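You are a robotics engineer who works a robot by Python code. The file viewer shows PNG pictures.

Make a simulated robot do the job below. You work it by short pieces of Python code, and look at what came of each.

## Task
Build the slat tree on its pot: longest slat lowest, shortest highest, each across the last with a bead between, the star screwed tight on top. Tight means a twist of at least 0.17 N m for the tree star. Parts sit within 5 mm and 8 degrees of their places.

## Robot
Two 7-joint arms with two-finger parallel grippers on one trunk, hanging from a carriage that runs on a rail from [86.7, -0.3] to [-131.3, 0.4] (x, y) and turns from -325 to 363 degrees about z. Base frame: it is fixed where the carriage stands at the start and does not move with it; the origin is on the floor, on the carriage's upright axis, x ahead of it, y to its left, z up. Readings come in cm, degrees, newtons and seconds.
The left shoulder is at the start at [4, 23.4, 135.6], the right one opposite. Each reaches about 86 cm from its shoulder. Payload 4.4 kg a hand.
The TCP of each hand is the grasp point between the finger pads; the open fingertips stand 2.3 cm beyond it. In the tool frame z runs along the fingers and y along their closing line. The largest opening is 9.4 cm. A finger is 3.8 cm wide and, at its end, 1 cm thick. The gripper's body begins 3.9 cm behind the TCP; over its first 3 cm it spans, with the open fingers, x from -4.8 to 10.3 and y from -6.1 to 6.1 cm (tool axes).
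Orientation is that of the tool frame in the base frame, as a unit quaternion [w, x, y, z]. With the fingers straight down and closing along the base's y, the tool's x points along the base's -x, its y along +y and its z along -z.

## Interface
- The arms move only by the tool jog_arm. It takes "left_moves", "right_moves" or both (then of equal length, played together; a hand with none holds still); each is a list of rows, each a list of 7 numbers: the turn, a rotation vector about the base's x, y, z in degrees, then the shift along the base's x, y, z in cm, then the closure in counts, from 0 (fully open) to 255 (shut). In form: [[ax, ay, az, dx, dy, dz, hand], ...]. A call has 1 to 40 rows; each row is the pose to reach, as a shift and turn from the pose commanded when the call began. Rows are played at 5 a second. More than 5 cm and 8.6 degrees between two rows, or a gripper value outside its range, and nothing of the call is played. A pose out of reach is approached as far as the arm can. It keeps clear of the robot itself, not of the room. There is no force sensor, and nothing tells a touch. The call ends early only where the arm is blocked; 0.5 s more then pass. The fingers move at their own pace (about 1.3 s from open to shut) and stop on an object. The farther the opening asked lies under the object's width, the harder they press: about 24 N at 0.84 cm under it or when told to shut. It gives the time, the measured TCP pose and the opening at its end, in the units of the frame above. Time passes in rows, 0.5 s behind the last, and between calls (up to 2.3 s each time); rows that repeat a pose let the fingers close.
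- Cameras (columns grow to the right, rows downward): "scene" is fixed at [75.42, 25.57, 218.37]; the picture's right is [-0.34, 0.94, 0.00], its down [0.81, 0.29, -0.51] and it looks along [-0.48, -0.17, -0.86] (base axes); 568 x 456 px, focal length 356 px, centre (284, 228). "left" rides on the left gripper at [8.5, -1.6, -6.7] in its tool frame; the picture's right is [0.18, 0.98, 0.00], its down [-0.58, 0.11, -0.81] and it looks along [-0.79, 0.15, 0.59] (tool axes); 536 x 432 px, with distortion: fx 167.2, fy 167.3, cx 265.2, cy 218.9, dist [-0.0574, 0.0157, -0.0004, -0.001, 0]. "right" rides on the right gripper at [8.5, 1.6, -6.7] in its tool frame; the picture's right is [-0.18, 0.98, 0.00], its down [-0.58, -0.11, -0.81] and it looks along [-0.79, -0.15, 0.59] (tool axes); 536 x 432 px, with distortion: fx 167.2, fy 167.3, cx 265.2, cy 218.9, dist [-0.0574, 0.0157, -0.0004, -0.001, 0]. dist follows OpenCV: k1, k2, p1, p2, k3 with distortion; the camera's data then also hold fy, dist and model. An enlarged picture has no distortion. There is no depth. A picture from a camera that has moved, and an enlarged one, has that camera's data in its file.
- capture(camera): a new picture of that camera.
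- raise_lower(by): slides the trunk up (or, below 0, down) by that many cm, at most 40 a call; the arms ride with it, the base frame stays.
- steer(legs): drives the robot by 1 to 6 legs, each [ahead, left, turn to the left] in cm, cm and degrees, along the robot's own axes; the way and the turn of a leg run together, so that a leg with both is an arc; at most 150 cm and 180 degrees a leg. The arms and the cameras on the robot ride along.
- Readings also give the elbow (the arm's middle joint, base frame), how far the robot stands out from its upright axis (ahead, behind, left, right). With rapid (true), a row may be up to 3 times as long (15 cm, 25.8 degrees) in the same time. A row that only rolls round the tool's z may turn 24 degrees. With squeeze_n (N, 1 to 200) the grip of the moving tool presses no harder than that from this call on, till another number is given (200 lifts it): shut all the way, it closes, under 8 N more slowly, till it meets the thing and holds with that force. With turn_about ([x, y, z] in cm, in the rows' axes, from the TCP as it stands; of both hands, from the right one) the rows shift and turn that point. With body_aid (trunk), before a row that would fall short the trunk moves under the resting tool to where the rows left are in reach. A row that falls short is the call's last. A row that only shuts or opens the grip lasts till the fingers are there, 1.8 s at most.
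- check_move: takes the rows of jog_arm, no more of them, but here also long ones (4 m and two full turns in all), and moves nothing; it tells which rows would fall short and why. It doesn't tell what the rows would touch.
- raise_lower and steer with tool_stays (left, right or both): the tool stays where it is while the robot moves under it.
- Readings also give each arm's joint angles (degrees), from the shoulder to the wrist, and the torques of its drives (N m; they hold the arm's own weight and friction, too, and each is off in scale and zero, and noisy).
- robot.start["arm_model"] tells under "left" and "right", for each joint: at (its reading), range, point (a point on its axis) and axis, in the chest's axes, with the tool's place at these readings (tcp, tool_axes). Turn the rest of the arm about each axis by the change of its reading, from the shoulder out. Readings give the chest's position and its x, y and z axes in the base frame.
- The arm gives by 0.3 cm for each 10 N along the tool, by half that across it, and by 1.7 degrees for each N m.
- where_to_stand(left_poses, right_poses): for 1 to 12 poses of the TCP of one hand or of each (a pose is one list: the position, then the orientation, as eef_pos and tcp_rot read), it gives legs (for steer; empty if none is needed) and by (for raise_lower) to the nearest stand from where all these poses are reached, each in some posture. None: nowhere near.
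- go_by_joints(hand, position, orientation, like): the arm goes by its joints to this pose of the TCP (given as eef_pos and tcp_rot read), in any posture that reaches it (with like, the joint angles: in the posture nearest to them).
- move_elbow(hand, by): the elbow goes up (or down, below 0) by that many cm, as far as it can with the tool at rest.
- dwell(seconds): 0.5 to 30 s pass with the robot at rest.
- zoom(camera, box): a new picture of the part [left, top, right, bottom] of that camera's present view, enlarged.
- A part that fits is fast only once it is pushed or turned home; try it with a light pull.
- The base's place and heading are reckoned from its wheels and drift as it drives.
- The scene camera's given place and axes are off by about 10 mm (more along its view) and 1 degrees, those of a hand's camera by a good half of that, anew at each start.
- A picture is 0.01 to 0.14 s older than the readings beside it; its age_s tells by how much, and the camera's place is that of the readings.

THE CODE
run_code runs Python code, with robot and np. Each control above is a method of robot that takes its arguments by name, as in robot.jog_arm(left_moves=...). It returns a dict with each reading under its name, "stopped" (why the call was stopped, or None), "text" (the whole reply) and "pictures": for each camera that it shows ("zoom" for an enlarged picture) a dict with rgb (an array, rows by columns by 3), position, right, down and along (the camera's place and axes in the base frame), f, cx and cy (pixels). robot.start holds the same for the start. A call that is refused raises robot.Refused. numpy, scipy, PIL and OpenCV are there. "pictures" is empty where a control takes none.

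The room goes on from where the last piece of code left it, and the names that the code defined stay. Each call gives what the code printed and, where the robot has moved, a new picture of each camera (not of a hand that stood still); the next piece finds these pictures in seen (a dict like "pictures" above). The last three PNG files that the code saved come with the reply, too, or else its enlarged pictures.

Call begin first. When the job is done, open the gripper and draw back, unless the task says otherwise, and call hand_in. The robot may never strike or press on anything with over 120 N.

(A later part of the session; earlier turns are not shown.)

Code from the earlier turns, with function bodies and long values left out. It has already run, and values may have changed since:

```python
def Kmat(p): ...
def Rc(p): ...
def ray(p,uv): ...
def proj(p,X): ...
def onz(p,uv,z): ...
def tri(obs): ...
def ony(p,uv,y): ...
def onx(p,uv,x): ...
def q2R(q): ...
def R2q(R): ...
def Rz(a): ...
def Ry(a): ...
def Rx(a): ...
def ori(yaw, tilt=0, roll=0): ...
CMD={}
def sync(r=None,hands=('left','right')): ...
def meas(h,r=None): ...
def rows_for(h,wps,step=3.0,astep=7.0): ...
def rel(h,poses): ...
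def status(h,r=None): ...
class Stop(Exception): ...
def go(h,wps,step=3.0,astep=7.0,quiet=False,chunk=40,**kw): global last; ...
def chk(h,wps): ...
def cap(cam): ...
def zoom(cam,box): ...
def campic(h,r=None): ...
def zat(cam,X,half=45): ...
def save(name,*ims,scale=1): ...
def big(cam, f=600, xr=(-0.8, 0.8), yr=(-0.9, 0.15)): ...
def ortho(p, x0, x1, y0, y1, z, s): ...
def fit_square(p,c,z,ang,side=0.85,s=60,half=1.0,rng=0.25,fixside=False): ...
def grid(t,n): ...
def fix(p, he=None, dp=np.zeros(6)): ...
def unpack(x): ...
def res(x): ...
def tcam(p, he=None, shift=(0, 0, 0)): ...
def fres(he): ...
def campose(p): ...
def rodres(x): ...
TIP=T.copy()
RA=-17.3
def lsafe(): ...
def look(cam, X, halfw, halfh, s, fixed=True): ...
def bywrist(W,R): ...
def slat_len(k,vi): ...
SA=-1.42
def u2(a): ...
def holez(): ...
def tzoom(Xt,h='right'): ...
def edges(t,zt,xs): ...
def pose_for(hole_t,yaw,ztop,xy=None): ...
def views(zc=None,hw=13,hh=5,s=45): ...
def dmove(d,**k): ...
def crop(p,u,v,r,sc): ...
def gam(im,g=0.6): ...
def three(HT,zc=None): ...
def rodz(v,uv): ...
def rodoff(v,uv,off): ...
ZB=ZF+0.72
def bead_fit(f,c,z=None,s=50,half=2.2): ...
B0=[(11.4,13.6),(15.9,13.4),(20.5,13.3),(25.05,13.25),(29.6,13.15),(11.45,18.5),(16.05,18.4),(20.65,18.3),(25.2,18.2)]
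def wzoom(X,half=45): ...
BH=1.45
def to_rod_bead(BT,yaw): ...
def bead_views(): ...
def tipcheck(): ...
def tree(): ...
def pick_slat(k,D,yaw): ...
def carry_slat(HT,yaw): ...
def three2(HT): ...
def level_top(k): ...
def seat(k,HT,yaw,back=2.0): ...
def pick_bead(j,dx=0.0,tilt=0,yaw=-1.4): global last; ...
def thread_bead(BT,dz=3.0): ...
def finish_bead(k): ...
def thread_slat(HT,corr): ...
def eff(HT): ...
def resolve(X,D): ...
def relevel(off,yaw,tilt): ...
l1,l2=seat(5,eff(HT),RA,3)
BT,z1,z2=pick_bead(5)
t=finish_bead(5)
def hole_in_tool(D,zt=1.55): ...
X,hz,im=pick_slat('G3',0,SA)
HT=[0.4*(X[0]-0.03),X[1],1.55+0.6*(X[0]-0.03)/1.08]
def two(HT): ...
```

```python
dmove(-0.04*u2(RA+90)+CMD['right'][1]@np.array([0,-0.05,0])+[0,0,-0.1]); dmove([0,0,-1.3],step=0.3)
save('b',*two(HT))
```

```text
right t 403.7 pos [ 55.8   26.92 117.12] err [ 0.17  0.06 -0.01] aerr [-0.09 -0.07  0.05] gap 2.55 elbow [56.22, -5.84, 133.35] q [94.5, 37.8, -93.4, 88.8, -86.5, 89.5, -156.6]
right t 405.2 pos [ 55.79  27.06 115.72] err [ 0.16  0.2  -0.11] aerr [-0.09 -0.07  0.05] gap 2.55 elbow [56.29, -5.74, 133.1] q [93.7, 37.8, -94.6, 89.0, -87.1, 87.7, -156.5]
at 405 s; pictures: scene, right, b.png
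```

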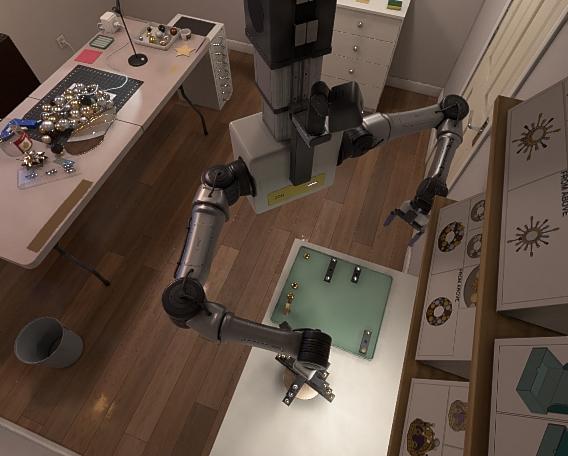

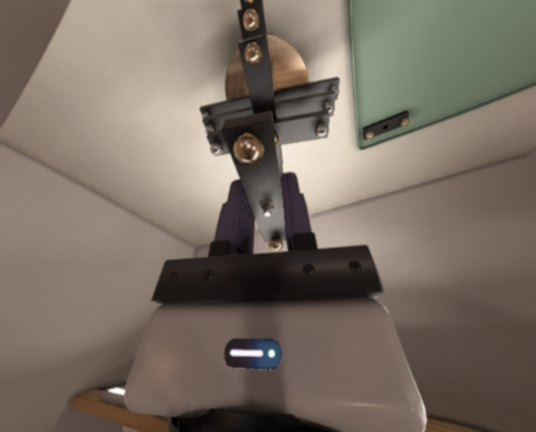

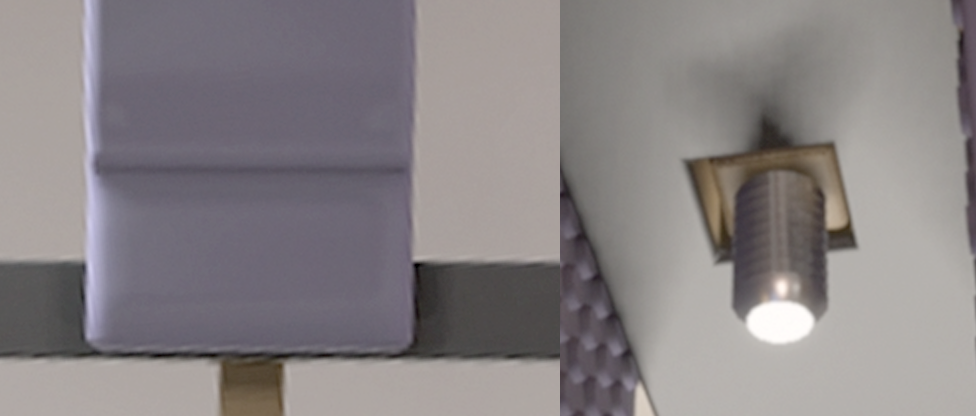

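```python
def seat_mid(k,HT,zmin=112.3):
    p=CMD['right'][0].copy(); p[2]=max(zmin,level_top(k)+HT[2]+0.08)
    go('right',dict(p=p,step=0.5,hold=1))
    go('right',dict(g=150,hold=2),quiet=True)
    p[2]=121.5; go('right',dict(p=p,hold=1),step=1.5,quiet=True)
    return tree()
t=seat_mid(6,HT); save('a',t)
SV=[]
go('right',[dict(p=[42,22,121.5],g=0),dict(p=[35,20,112],R=ori(-20,0)),dict(p=[35.3,20,106],R=ori(-90,0),hold=2)],astep=8.4)
SV.append(big('right',f=800,xr=(-0.4,0.4),yr=(-0.7,0.2)))
go('right',[dict(p=[29,13.3,106],R=ori(-1.4,0),hold=2)],astep=8.4)
SV.append(big('right',f=800,xr=(-0.4,0.4),yr=(-0.7,0.2)))
save('b',*SV)
```

```text
right t 407.3 pos [ 55.56  26.88 112.32] err [-0.07  0.02  0.02] aerr [-0.09 -0.07  0.05] gap 2.55 elbow [56.21, -5.55, 131.29] q [90.6, 37.8, -95.6, 89.0, -89.5, 84.8, -156.3]
right t 416.0 pos [ 35.21  20.06 106.04] err [-0.09  0.06  0.04] aerr [-0.    0.32  0.08] gap 9.36 elbow [55.81, -4.83, 127.62] q [84.3, 36.0, -100.3, 124.2, -101.3, 81.3, 44.6]
right t 418.7 pos [ 29.06  13.45 106.14] err [0.06 0.15 0.14] aerr [-0.   -0.23  0.37] gap 9.36 elbow [55.62, -3.78, 129.82] q [89.7, 34.6, -109.5, 140.1, -105.6, 77.9, -26.4]
at 419 s; pictures: scene, right, a.png, b.png
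```

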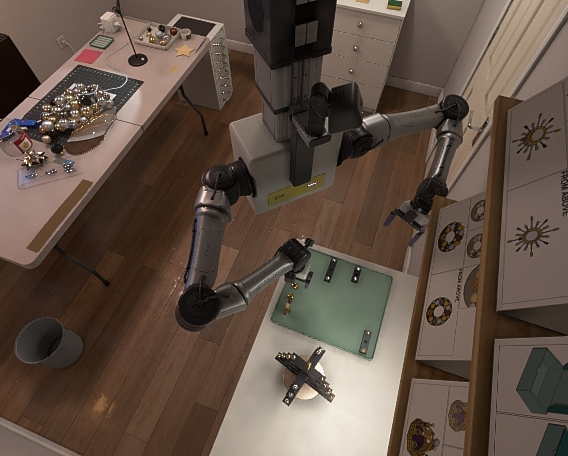

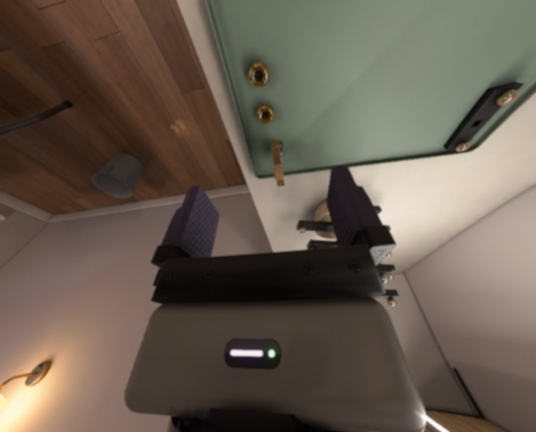

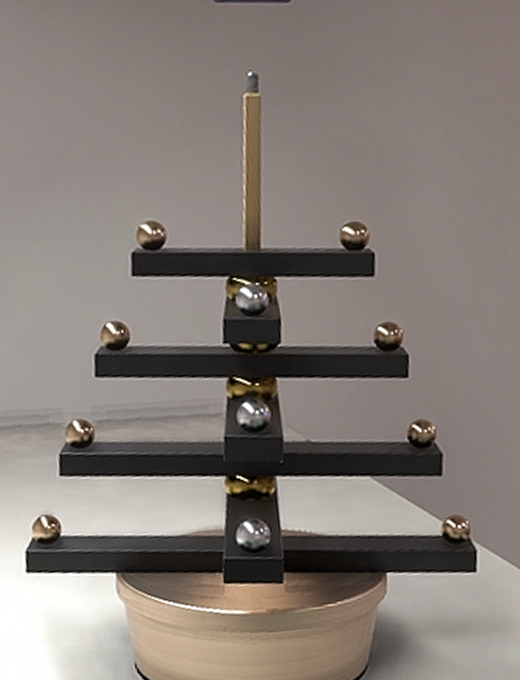

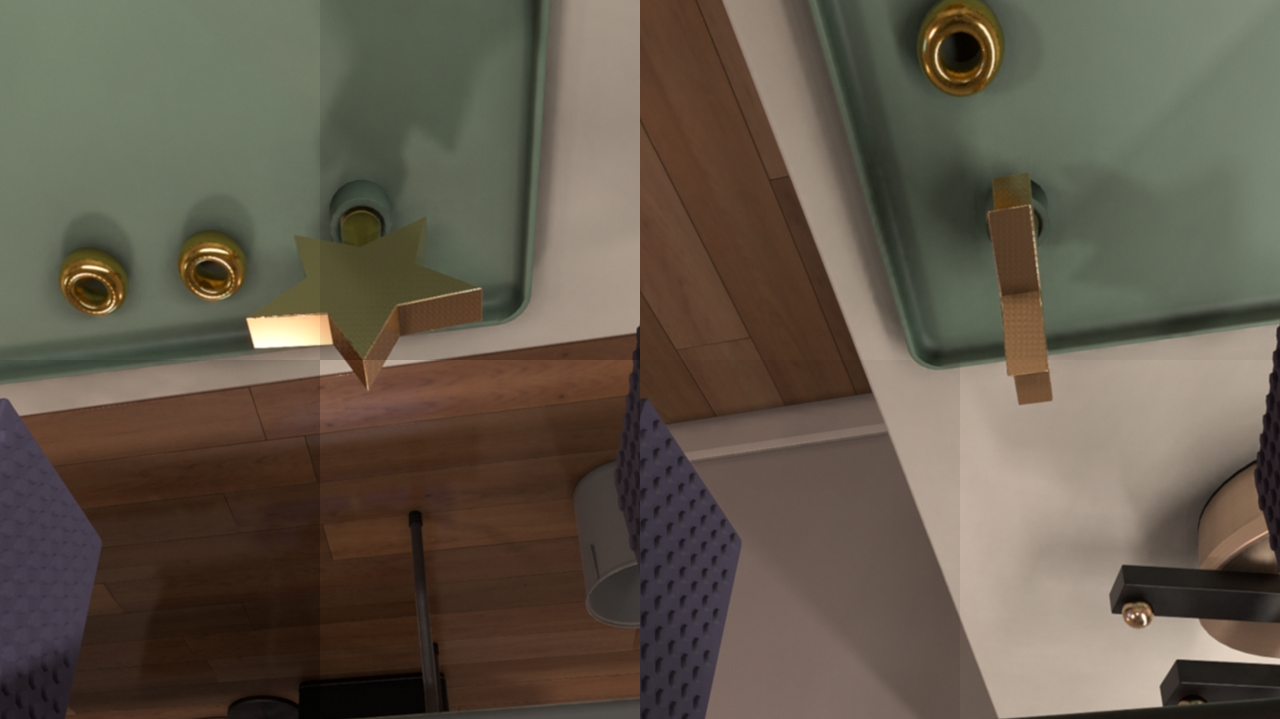

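```python
f0,f1=fix(SV[0]),fix(SV[1])
pairs=dict(Lp=((247,319),(391,205)),Lm=((254,348),(348,211)),Tp=((364,361),(407,370)),Tm=((368,390),(367,376)),Rp=((481,289),(413,400)),Rm=((481,319),(379,404)),legp=((295,236),(389,173)))
SP={}
for k,(a,b) in pairs.items():
    SP[k],e=tri([(f0,a),(f1,b)]); print(k,SP[k],e)
print('leg2',ony(f0,(426,218),SP['legp'][1]-0.1))
for j in (3,4): print(bead_fit(f0,B0[j])[:2])
chk('right',[dict(p=[22,16,104],g=148),dict(p=[11.4,13.6,98]),dict(p=[11.4,13.6,88.8])])
```

```text
Lp [31.79 14.61 92.14] [0.02 0.02]
Lm [31.73 13.43 92.1 ] [0. 0.]
Tp [35.39 14.49 94.74] [0.01 0.01]
Tm [35.37 13.34 94.71] [0.03 0.03]
Rp [38.97 14.45 92.14] [0.01 0.01]
Rm [38.97 13.28 92.06] [0.01 0.01]
legp [33.17 14.56 87.86] [0.03 0.03]
leg2 [37.62 14.46 87.92]
(array([25.24, 13.37, 86.92]), array([2.57, 3.05]))
(array([29.81, 13.26, 86.92]), array([2.56, 3.  ]))
every row is in reach
at 419 s; pictures: scene
```

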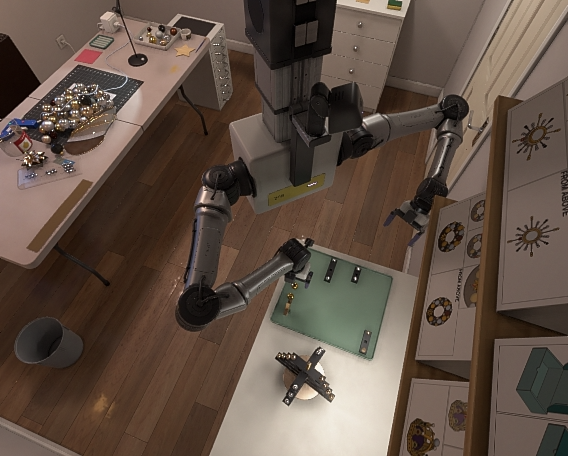

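```python
go('right',dict(p=[32,18,114]),quiet=True)
BT,z1,z2=pick_bead(0)
save('b',z2['rgb'][:,100:436],*thread_bead(BT))
```

```text
right t 424.8 pos [11.37 13.66 93.48] err [-0.03  0.06 -0.02] aerr [-0.11  0.23  0.37] gap 3.94 elbow [43.15, 12.45, 117.8] q [71.7, 1.8, -121.9, 129.8, -125.2, 78.9, 3.2]
bead seen [11.2  13.65 86.92] [2.57 2.97]
before [-0.   -0.1   1.88] [2.61 3.45] z 88.65708796652417 88.82
right t 429.0 pos [11.47 13.8  94.25] err [0.17 0.18 0.25] aerr [-0.11  0.23  0.37] gap 2.35 elbow [43.38, 12.56, 118.38] q [72.6, 1.7, -121.2, 130.6, -124.3, 79.1, 3.6]
right t 434.2 pos [ 55.82  26.96 118.69] err [ 0.19  0.04 -0.06] aerr [-0.16  0.02  0.31] gap 2.35 elbow [55.85, -5.6, 136.47] q [100.3, 37.2, -99.7, 88.3, -81.7, 86.9, -157.5]
right t 436.5 pos [ 55.65  27.15 115.9 ] err [0.02 0.23 0.15] aerr [ 0.07 -0.09  0.31] gap 2.35 elbow [55.89, -5.62, 134.97] q [98.0, 37.3, -101.1, 88.9, -83.5, 83.8, -157.2]
at 437 s; pictures: scene, right, b.png
```

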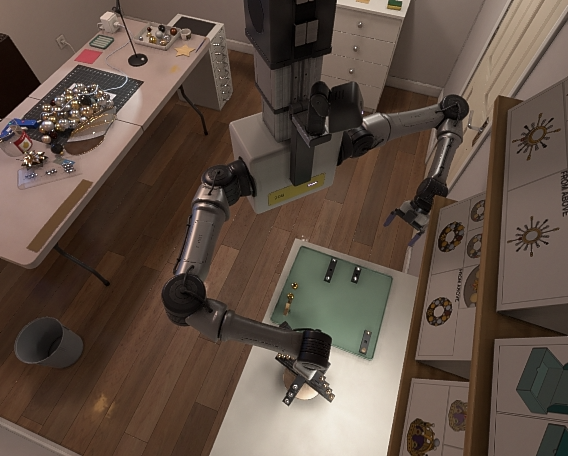

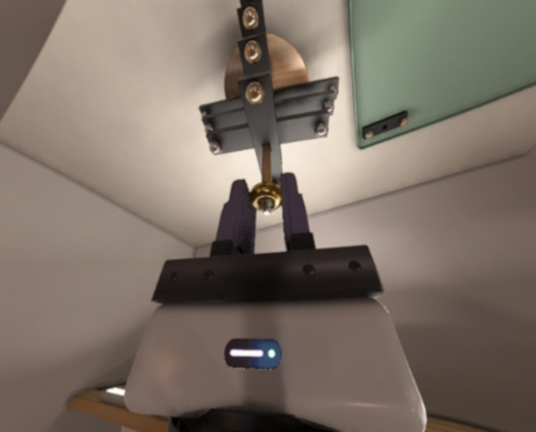

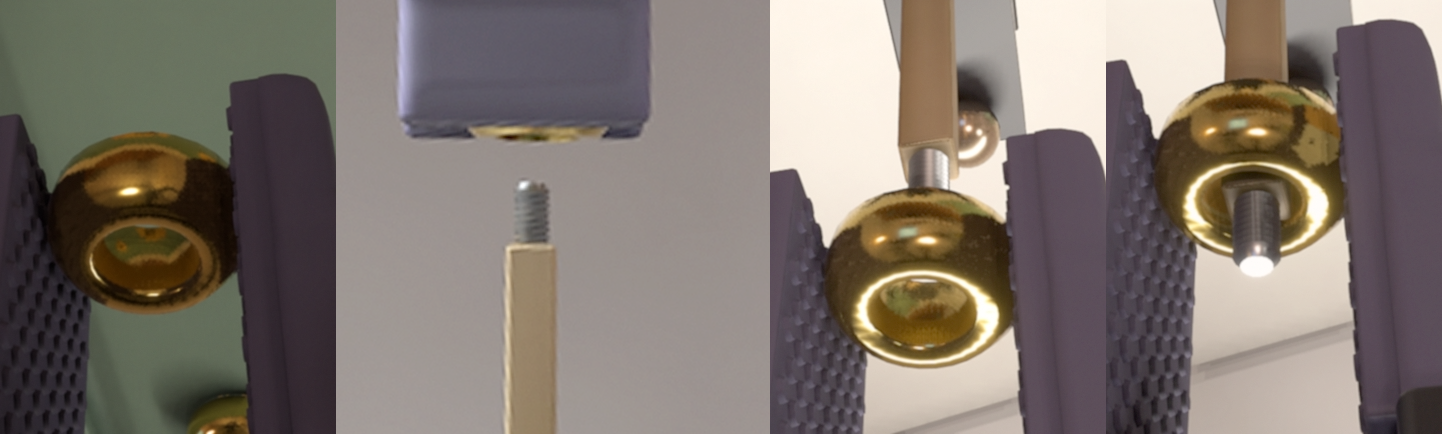

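```python
t=finish_bead(6); ZP=89.0
X,hz,im=pick_slat('S0',0,SA)
HT=[0.4*(X[0]-0.03),X[1],1.55+0.6*(X[0]-0.03)/1.08]; print(HT)
carry_slat(HT,RA)
save('a',t,np.clip(im*2.,0,255).astype(np.uint8)); save('b',*two(HT))
```

```text
right t 446.5 pos [14.13 24.62 92.05] err [0.19 0.15 0.05] aerr [-0.23 -0.23  0.39] gap 3.88 elbow [42.0, 14.49, 121.76] q [76.2, -1.4, -119.8, 110.2, -114.5, 68.8, -13.6]
hole seen [13.94 24.63 87.32] 0.9095592525201088 expected [13.94 24.47]
right t 447.6 pos [13.95 24.39 89.07] err [ 0.01 -0.08  0.12] aerr [-0.23 -0.23  0.39] gap 3.88 elbow [41.32, 14.14, 119.36] q [73.2, -1.9, -122.1, 107.0, -117.2, 67.1, -14.3]
right t 448.9 pos [13.95 24.39 89.08] err [ 0.01 -0.08  0.13] aerr [-0.23 -0.23  0.39] gap 2.55 elbow [41.27, 14.0, 119.45] q [73.2, -1.9, -122.0, 107.0, -117.2, 67.1, -14.3]
right t 449.9 pos [13.85 24.67 93.17] err [-0.09  0.2   0.17] aerr [-0.23 -0.23  0.39] gap 2.55 elbow [42.35, 14.72, 122.14] q [78.1, -1.5, -118.8, 112.2, -112.9, 69.5, -12.7]
hole in tool [ 0.05 -0.02  1.55] [ 0.05 -0.01  1.55] 0.8999051115347444
[np.float64(0.009987313348422367), np.float64(-0.01172596389898567), np.float64(1.5638712685394756)]
right t 456.2 pos [ 55.7   27.06 118.97] err [0.04 0.13 0.06] aerr [0.13 0.1  0.16] gap 2.55 elbow [55.71, -5.66, 137.54] q [102.7, 36.9, -103.2, 88.6, -79.6, 84.9, -67.4]
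at 456 s; pictures: scene, right, a.png, b.png
```

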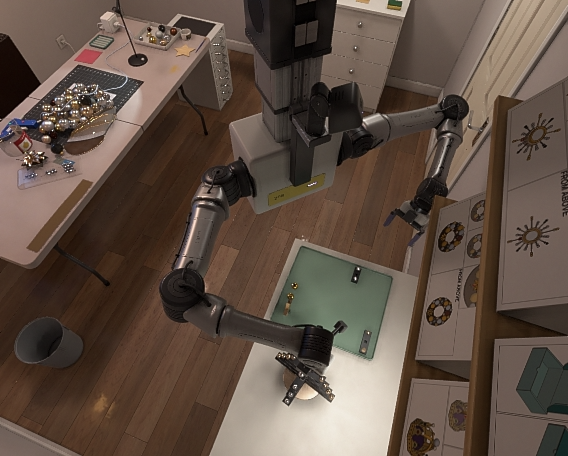

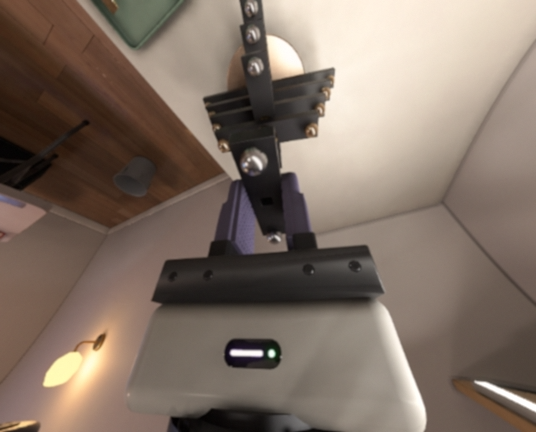

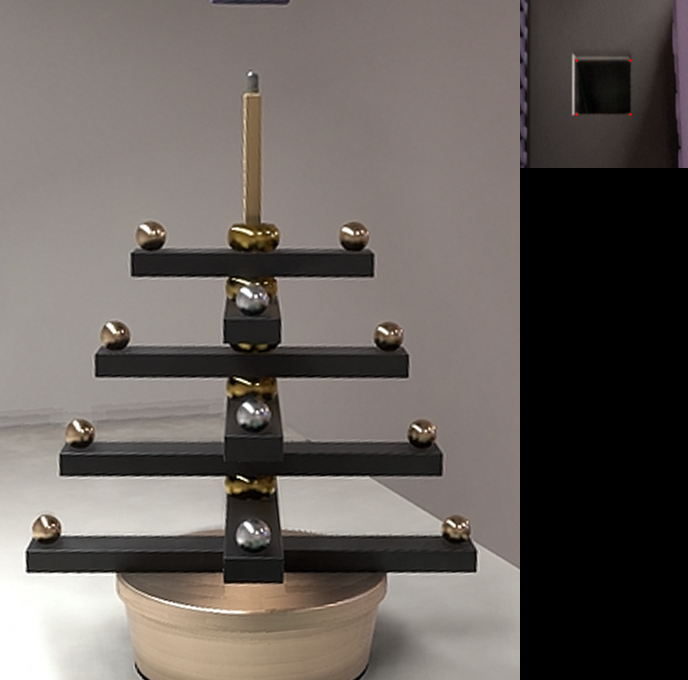

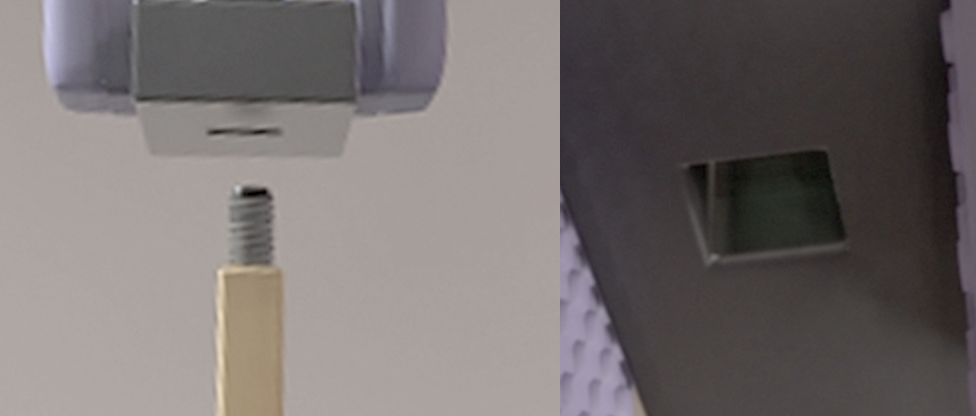

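```python
dmove(-0.06*u2(RA+90)+[0,0,-0.1]); dmove([0,0,-1.45],hold=2)
save('b',*two(HT))
```

```text
right t 456.7 pos [ 55.65  26.88 118.8 ] err [ 0.01  0.01 -0.01] aerr [0.02 0.11 0.05] gap 2.55 elbow [55.97, -5.84, 137.55] q [102.6, 37.0, -103.2, 88.7, -79.7, 84.8, -67.4]
right t 458.0 pos [ 55.74  26.87 117.33] err [ 0.1   0.   -0.03] aerr [0.02 0.11 0.05] gap 2.55 elbow [55.83, -5.82, 136.81] q [101.3, 37.1, -103.6, 88.8, -80.7, 83.6, -67.3]
at 458 s; pictures: scene, right, b.png
```

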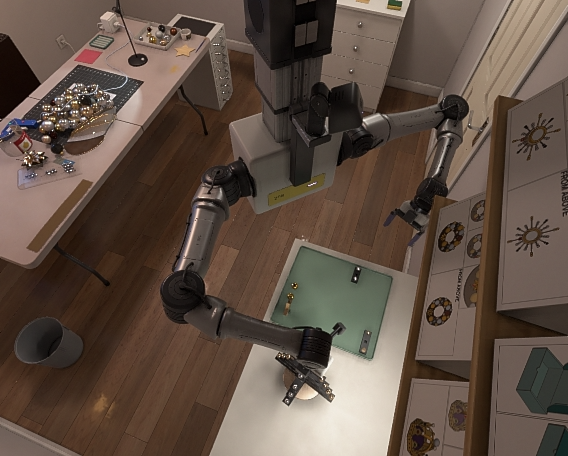

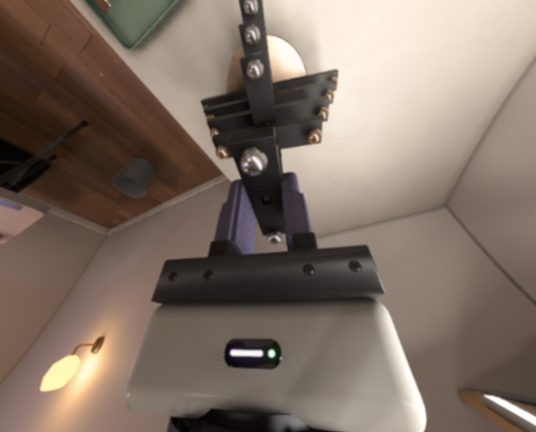

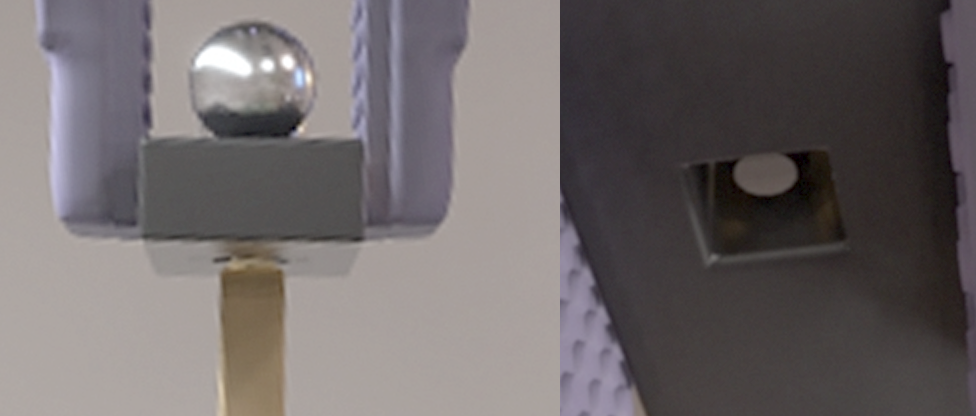

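```python
dmove(-0.03*u2(RA)+[0,0,-1.35],step=0.3)
save('b',*two(HT))
```

```text
right t 459.3 pos [ 55.75  27.   116.05] err [0.14 0.12 0.04] aerr [ 0.02  0.11 -0.06] gap 2.55 elbow [55.92, -5.44, 135.78] q [100.1, 37.0, -103.9, 88.9, -81.6, 82.4, -67.1]
at 459 s; pictures: scene, right, b.png
```

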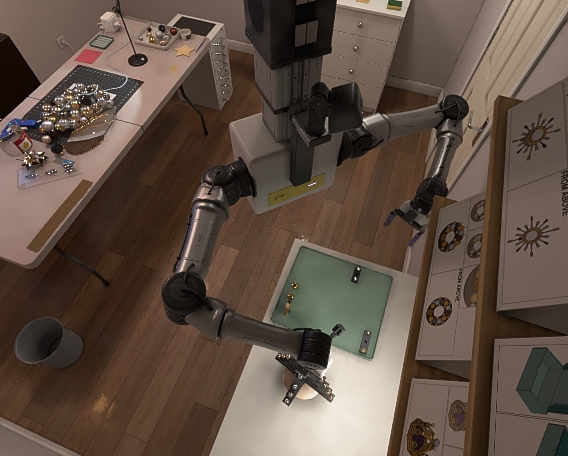

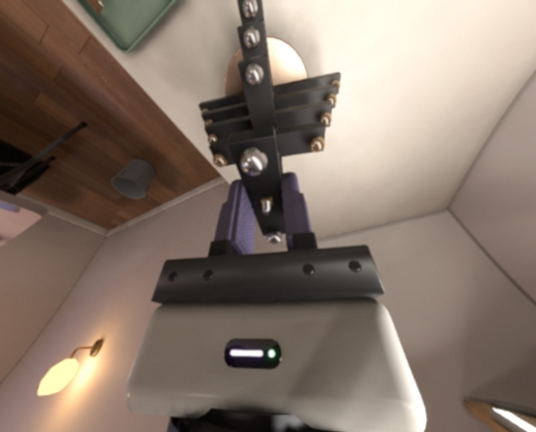

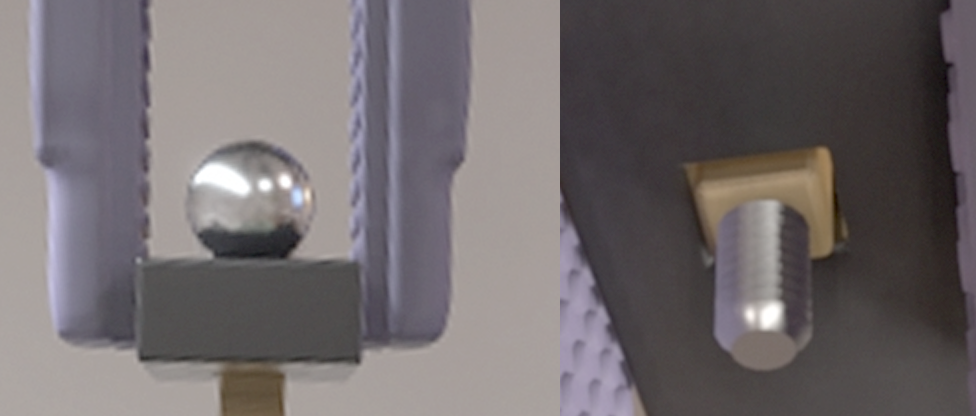

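```python
t=seat_mid(7,HT); save('a',t)
B0[3]=(25.15,13.28)
BT,z1,z2=pick_bead(3)
save('b',z2['rgb'][:,100:436],*thread_bead(BT))
```

```text
right t 461.2 pos [ 55.82  27.02 112.45] err [0.21 0.14 0.15] aerr [-0.23  0.03 -0.08] gap 2.55 elbow [55.72, -5.22, 134.58] q [98.2, 36.5, -106.5, 88.7, -83.0, 78.7, -66.8]
right t 469.0 pos [25.34 13.38 93.51] err [0.19 0.1  0.01] aerr [-0.23 -0.11  0.02] gap 3.99 elbow [52.53, 1.57, 122.39] q [79.9, 24.3, -123.2, 132.1, -123.3, 70.4, -17.0]
bead seen [25.06 13.2  86.92] [2.57 2.98]
before [ 0.01 -0.02  1.88] [2.75 3.95] z 88.63778361497674 88.69
right t 472.9 pos [25.22 13.31 93.94] err [ 0.12  0.07 -0.06] aerr [-0.23 -0.11  0.02] gap 2.38 elbow [53.02, 1.61, 122.82] q [80.4, 24.3, -123.3, 132.5, -123.0, 70.4, -16.7]
right t 477.8 pos [ 55.65  26.98 118.83] err [0.02 0.05 0.08] aerr [ 0.14 -0.18  0.05] gap 2.38 elbow [55.59, -5.73, 136.09] q [102.1, 37.1, -100.6, 88.4, -80.4, 87.1, -157.3]
right t 480.0 pos [ 55.7   27.04 115.75] err [ 0.07  0.11 -0.  ] aerr [ 0.07 -0.09  0.05] gap 2.38 elbow [55.76, -5.65, 135.1] q [100.2, 37.1, -102.6, 88.9, -81.9, 83.9, -157.0]
at 480 s; pictures: scene, right, a.png, b.png
```

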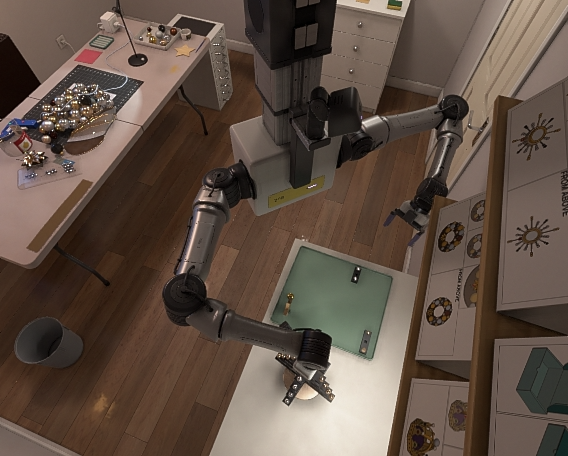

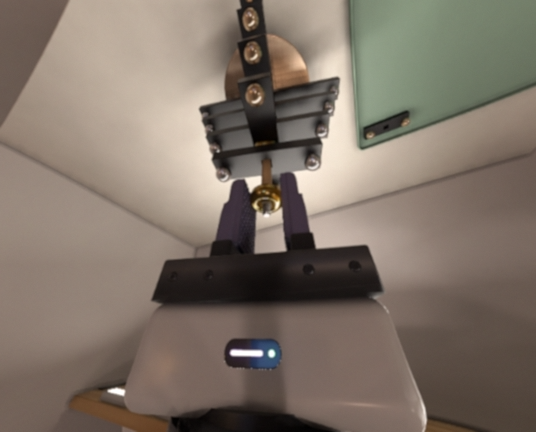

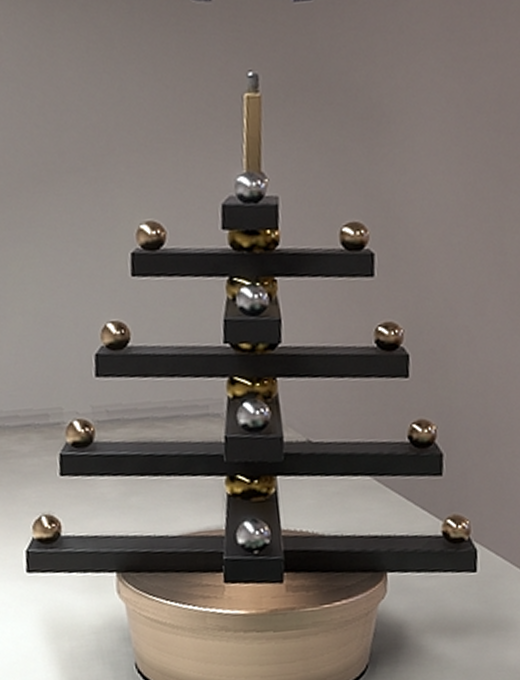

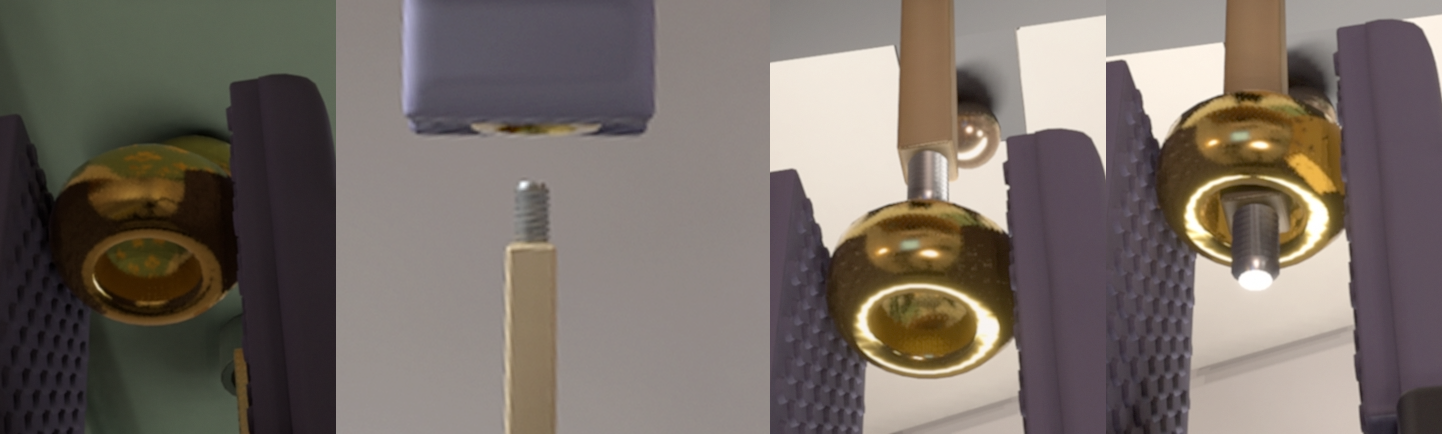

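```python
def finish_bead(k,g=166):
    zt=max(112.4,level_top(k)+0.7+1.88+0.1); p=CMD['right'][0].copy(); p[2]=zt
    go('right',dict(p=p,step=0.5,hold=1),quiet=True)
    go('right',dict(g=g,hold=2),quiet=True)
    p[2]=121.5; go('right',dict(p=p,hold=1),step=1.5,quiet=True)
    return tree()
t=finish_bead(7)
X,hz,im=pick_slat('G4',0,SA)
HT=[0.4*(X[0]-0.03),X[1],1.55+0.6*(X[0]-0.03)/1.08]; print(HT)
carry_slat(HT,RA+90)
save('a',t,np.clip(im*2.,0,255).astype(np.uint8)); save('b',*two(HT))
```

```text
right t 490.5 pos [36.51 44.12 91.83] err [-0.02  0.14 -0.17] aerr [0.   0.   0.39] gap 3.91 elbow [42.63, 14.44, 121.58] q [78.6, -1.2, -111.9, 59.1, -88.9, 65.8, -71.5]
hole seen [36.65 43.89 87.32] 0.8915757401935573 expected [36.53 43.98]
right t 491.7 pos [36.73 43.98 88.92] err [ 0.2   0.   -0.03] aerr [-0.   -0.11  0.39] gap 3.91 elbow [41.56, 15.05, 119.62] q [75.5, -2.5, -112.6, 54.8, -89.8, 64.0, -73.5]
right t 493.1 pos [36.72 43.98 88.92] err [ 0.19  0.   -0.03] aerr [-0.   -0.11  0.39] gap 2.53 elbow [41.56, 15.05, 119.62] q [75.5, -2.5, -112.6, 54.8, -89.8, 64.0, -73.5]
right t 494.1 pos [36.53 44.   92.94] err [-0.    0.02 -0.06] aerr [-0.   -0.11  0.39] gap 2.53 elbow [42.58, 14.74, 122.15] q [79.6, -0.6, -111.3, 60.6, -88.9, 66.6, -70.7]
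hole in tool [ 0.06 -0.    1.55] [ 0.03 -0.04  1.55] 0.9599583690402491
[np.float64(-0.0019941099425612313), np.float64(-0.04167079050317264), np.float64(1.5472304028575539)]
right t 500.8 pos [ 55.74  27.06 118.9 ] err [0.13 0.13 0.01] aerr [ 0.09  0.07 -0.2 ] gap 2.53 elbow [55.56, -5.77, 135.9] q [101.3, 37.2, -99.2, 88.3, -81.0, 87.9, -157.0]
at 501 s; pictures: scene, right, a.png, b.png
```

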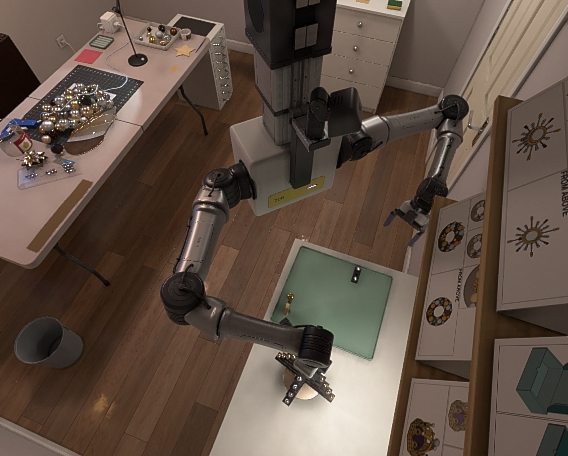

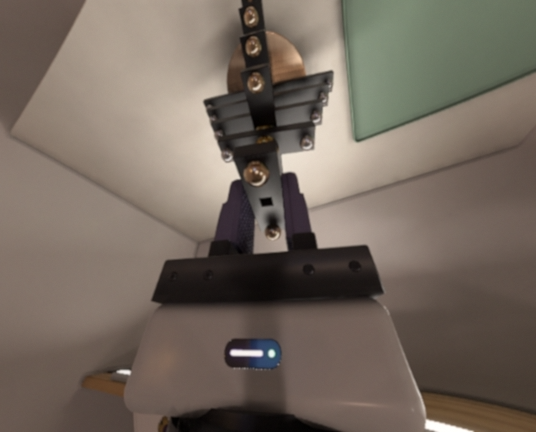

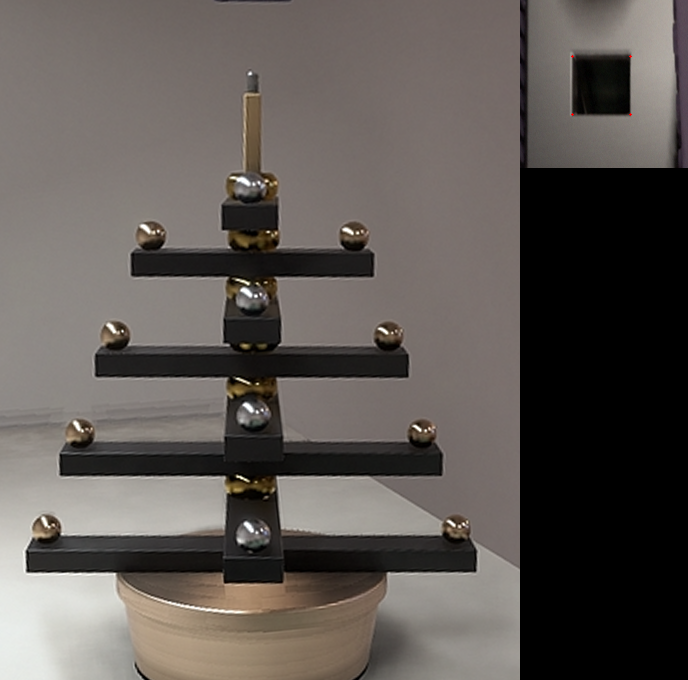

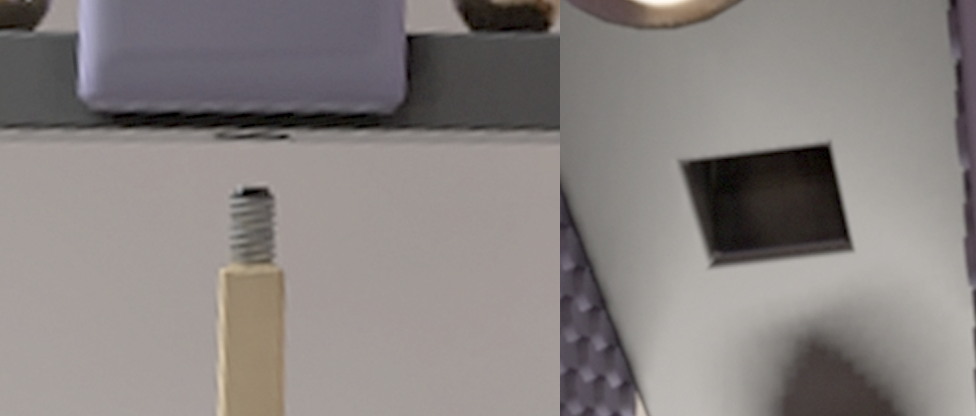

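```python
dmove([0,0,-1.48],hold=2)
save('b',*two(HT))
```

```text
right t 502.1 pos [ 55.77  27.01 117.4 ] err [ 0.16  0.08 -0.01] aerr [0.   0.   0.31] gap 2.53 elbow [55.74, -5.43, 135.02] q [100.0, 37.3, -99.5, 88.6, -82.0, 86.8, -157.2]
at 502 s; pictures: scene, right, b.png
```

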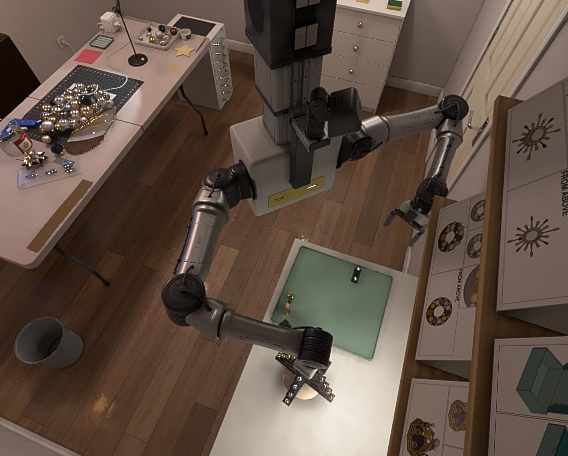

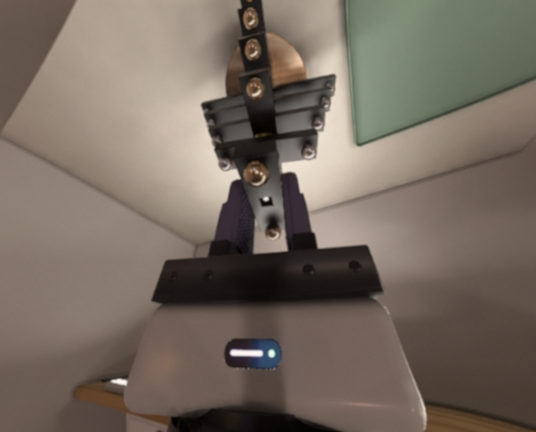

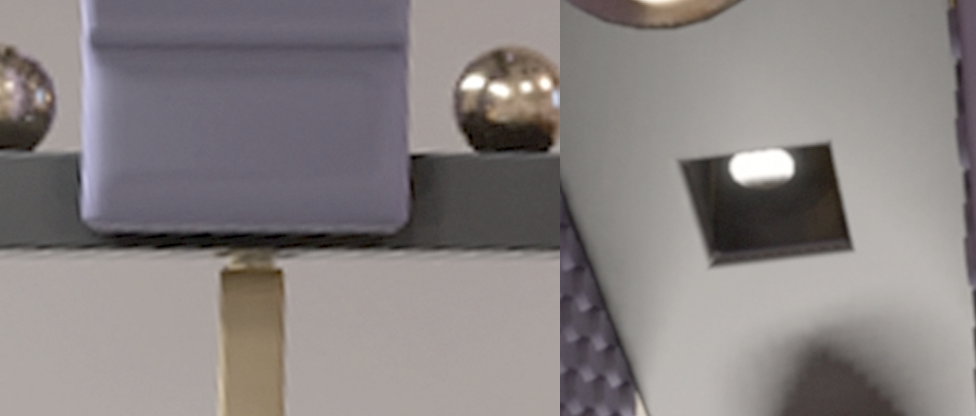

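```python
dmove(CMD['right'][1]@np.array([0,-0.03,0])+[0,0,-1.35],step=0.3)
a=two(HT); save('b',*a)
```

```text
right t 503.3 pos [ 55.65  27.1  116.11] err [0.01 0.18 0.05] aerr [ 0.07 -0.09  0.31] gap 2.53 elbow [55.97, -5.57, 134.41] q [98.9, 37.4, -99.8, 89.0, -82.9, 85.7, -157.0]
at 503 s; pictures: scene, right, b.png
```

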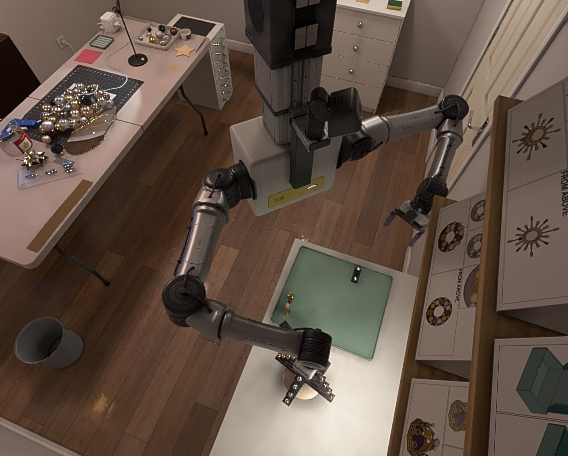

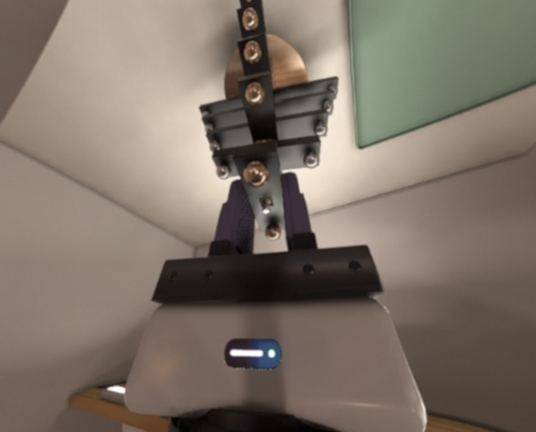

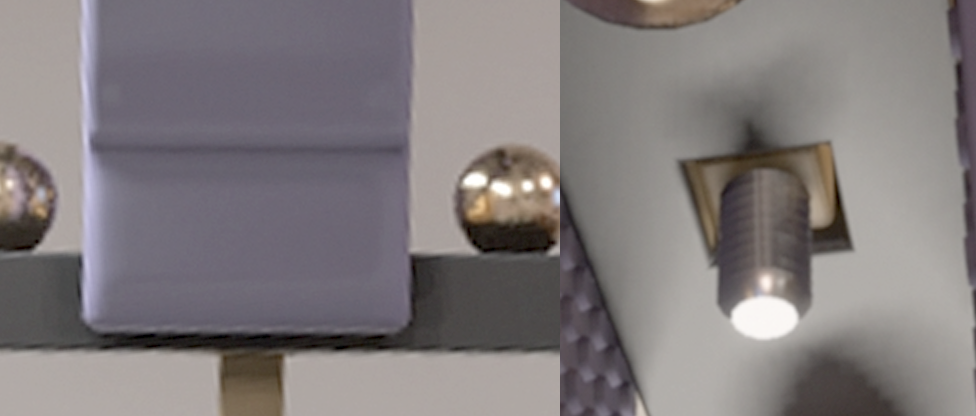

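```python
t=seat_mid(8,HT); save('a',t,look('left',TIP+[0,0,-2],5,4,60))
B0[4]=(29.70,13.17); c=np.array([B0[4][0]-1.0,B0[4][1]+0.025,0])
go('right',[dict(p=[40,22,121.5],g=148),dict(p=[29,17,110],R=ori(-1.4,0)),dict(p=c+[0,0,100]),dict(p=c+[0,0,94],step=2,hold=2)],astep=8.4)
z=wzoom([*B0[4],ZB]); b,e,im=bead_fit(fix(z),B0[4],half=1.9); print(b,e)
save('b',z,im,look('left',[31,13.5,92],7,7,31))
```

```text
right t 504.7 pos [ 55.77  26.95 113.73] err [0.13 0.03 0.05] aerr [0.   0.   0.31] gap 2.53 elbow [55.95, -5.55, 133.32] q [96.8, 37.3, -100.4, 88.9, -84.5, 83.8, -156.9]
right t 512.6 pos [28.83 13.28 94.  ] err [0.13 0.08 0.  ] aerr [-0.12 -0.23  0.48] gap 3.95 elbow [54.68, -2.59, 122.88] q [80.4, 30.9, -120.9, 131.6, -121.4, 70.5, -25.1]
[29.49 13.07 86.92] [2.57 3.03]
at 513 s; pictures: scene, right, a.png, b.png
```

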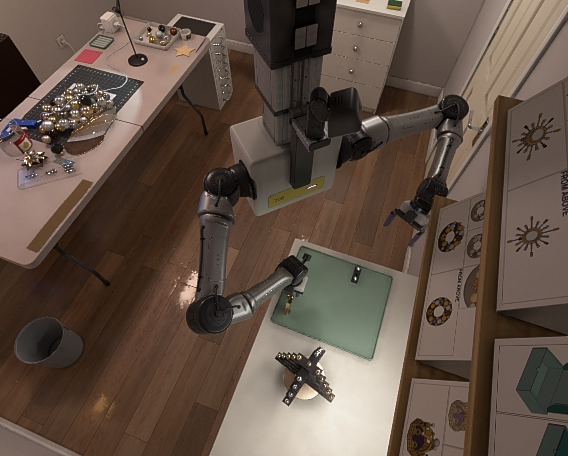

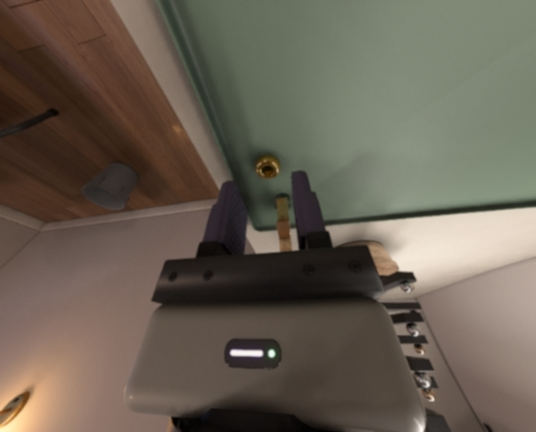

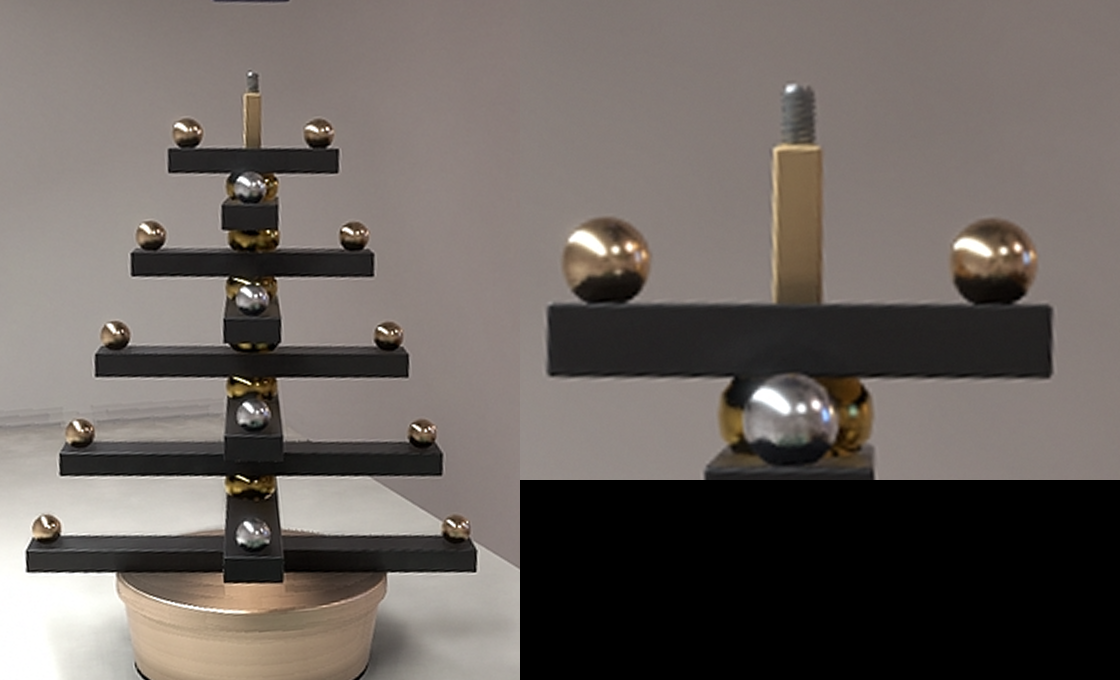

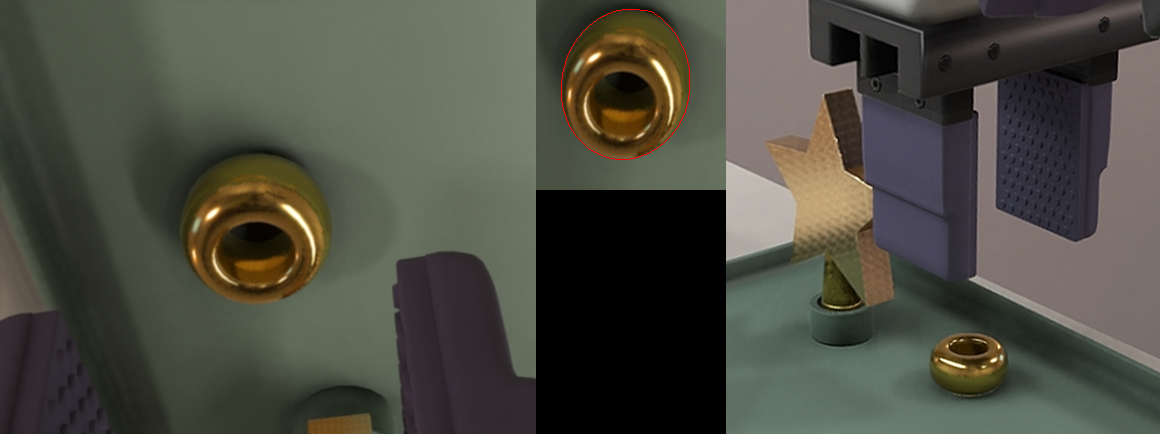

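```python
c=np.array([28.52,13.08,0])
go('right',dict(p=c+[0,0,88.9],hold=2),step=1.0)
z1=tzoom([-0.9,0,1.9])
go('right',dict(g=255,hold=3),quiet=True)
go('right',dict(p=c+[-0.5,0,99],hold=1),step=1.5)
z2=tzoom([-0.9,0,1.9])
# top ring of the bead against the earlier centred ones gives its place in the pads
BT=[-0.95,-0.02,1.9]
p,R=pose_for(BT,RA+90,TIP[2]+BH/2+0.6)
go('right',[dict(p=[28,15,106]),dict(p=[36,21,119],R=ori(36,0)),dict(p=p+[-2,-1,2.5],R=R),dict(p=p+[0,0,1.5],step=1.5),dict(p=p,step=0.8,hold=2)])
l=look('left',TIP,3.5,3.5,62); o=tzoom([-0.95,0,3])
save('a',z1['rgb'][:,100:436],z2['rgb'][:,100:436],gam(l['rgb'],.7),gam(o['rgb'][:,100:436],.7))
```

```text
right t 514.3 pos [28.64 13.1  88.96] err [0.12 0.02 0.06] aerr [-0.12 -0.23  0.48] gap 3.95 elbow [53.5, -2.46, 119.41] q [74.3, 29.5, -123.6, 125.3, -127.7, 67.4, -25.8]
right t 517.8 pos [27.97 13.1  98.92] err [-0.05  0.02 -0.08] aerr [-0.23 -0.23 -0.09] gap 2.37 elbow [54.75, -1.94, 125.55] q [84.0, 31.3, -117.1, 136.5, -116.2, 73.9, -22.9]
right t 522.1 pos [ 55.45  26.09 118.6 ] err [ 0.1   0.07 -0.17] aerr [ 0.    0.   -0.11] gap 2.37 elbow [55.9, -6.57, 135.82] q [100.0, 38.8, -98.4, 90.7, -82.2, 87.9, -156.1]
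at 522 s; pictures: scene, right, a.png
```

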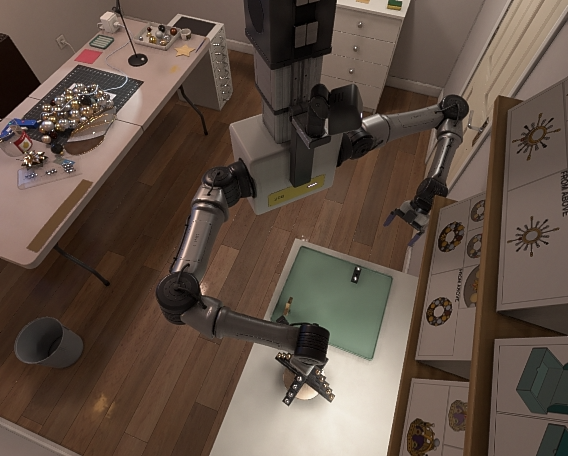

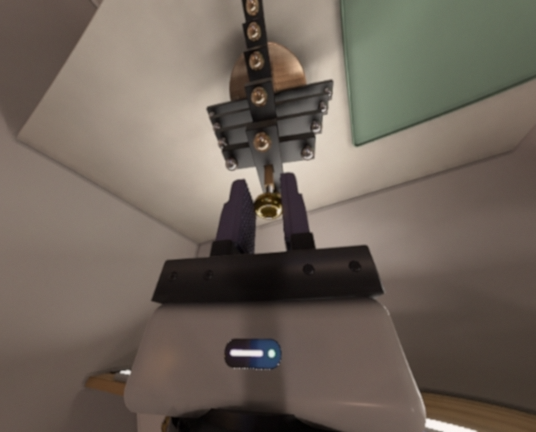

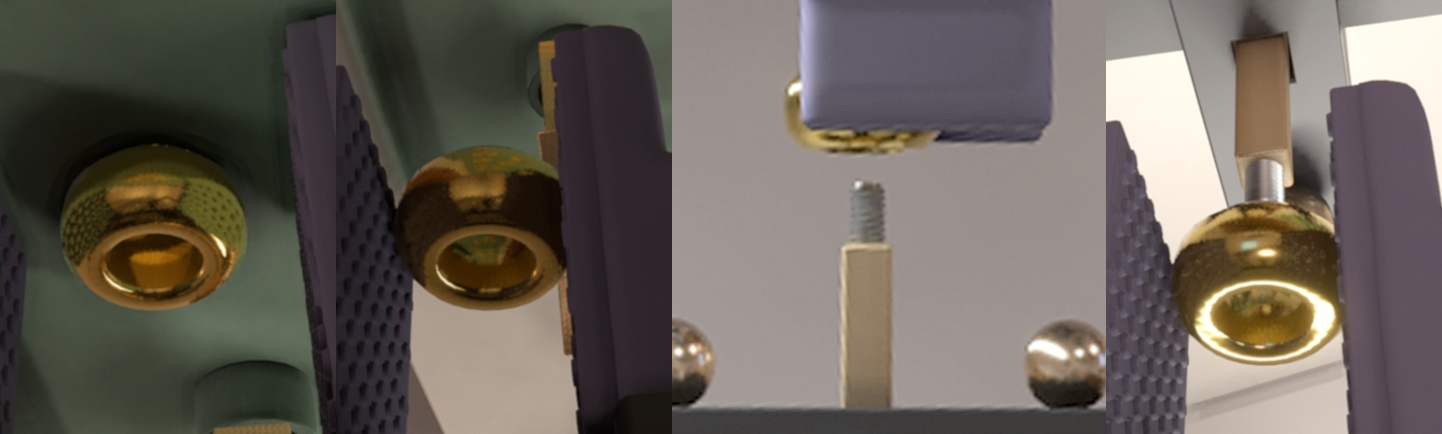

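```python
dmove(-0.05*u2(RA+90)+[0,0,-2.8],step=0.35); o1=tzoom([-0.95,0,1.5])
l1=look('left',TIP+[0,0,-1.5],3.5,3.5,62)
save('a',gam(l1['rgb'],.7),gam(o1['rgb'][:,100:436],.7))
```

```text
right t 524.6 pos [ 55.35  26.03 116.02] err [0.02 0.06 0.05] aerr [-0.16  0.02 -0.11] gap 2.37 elbow [56.37, -6.55, 134.36] q [97.6, 39.0, -99.1, 91.2, -84.1, 85.7, -155.8]
at 525 s; pictures: scene, right, a.png
```

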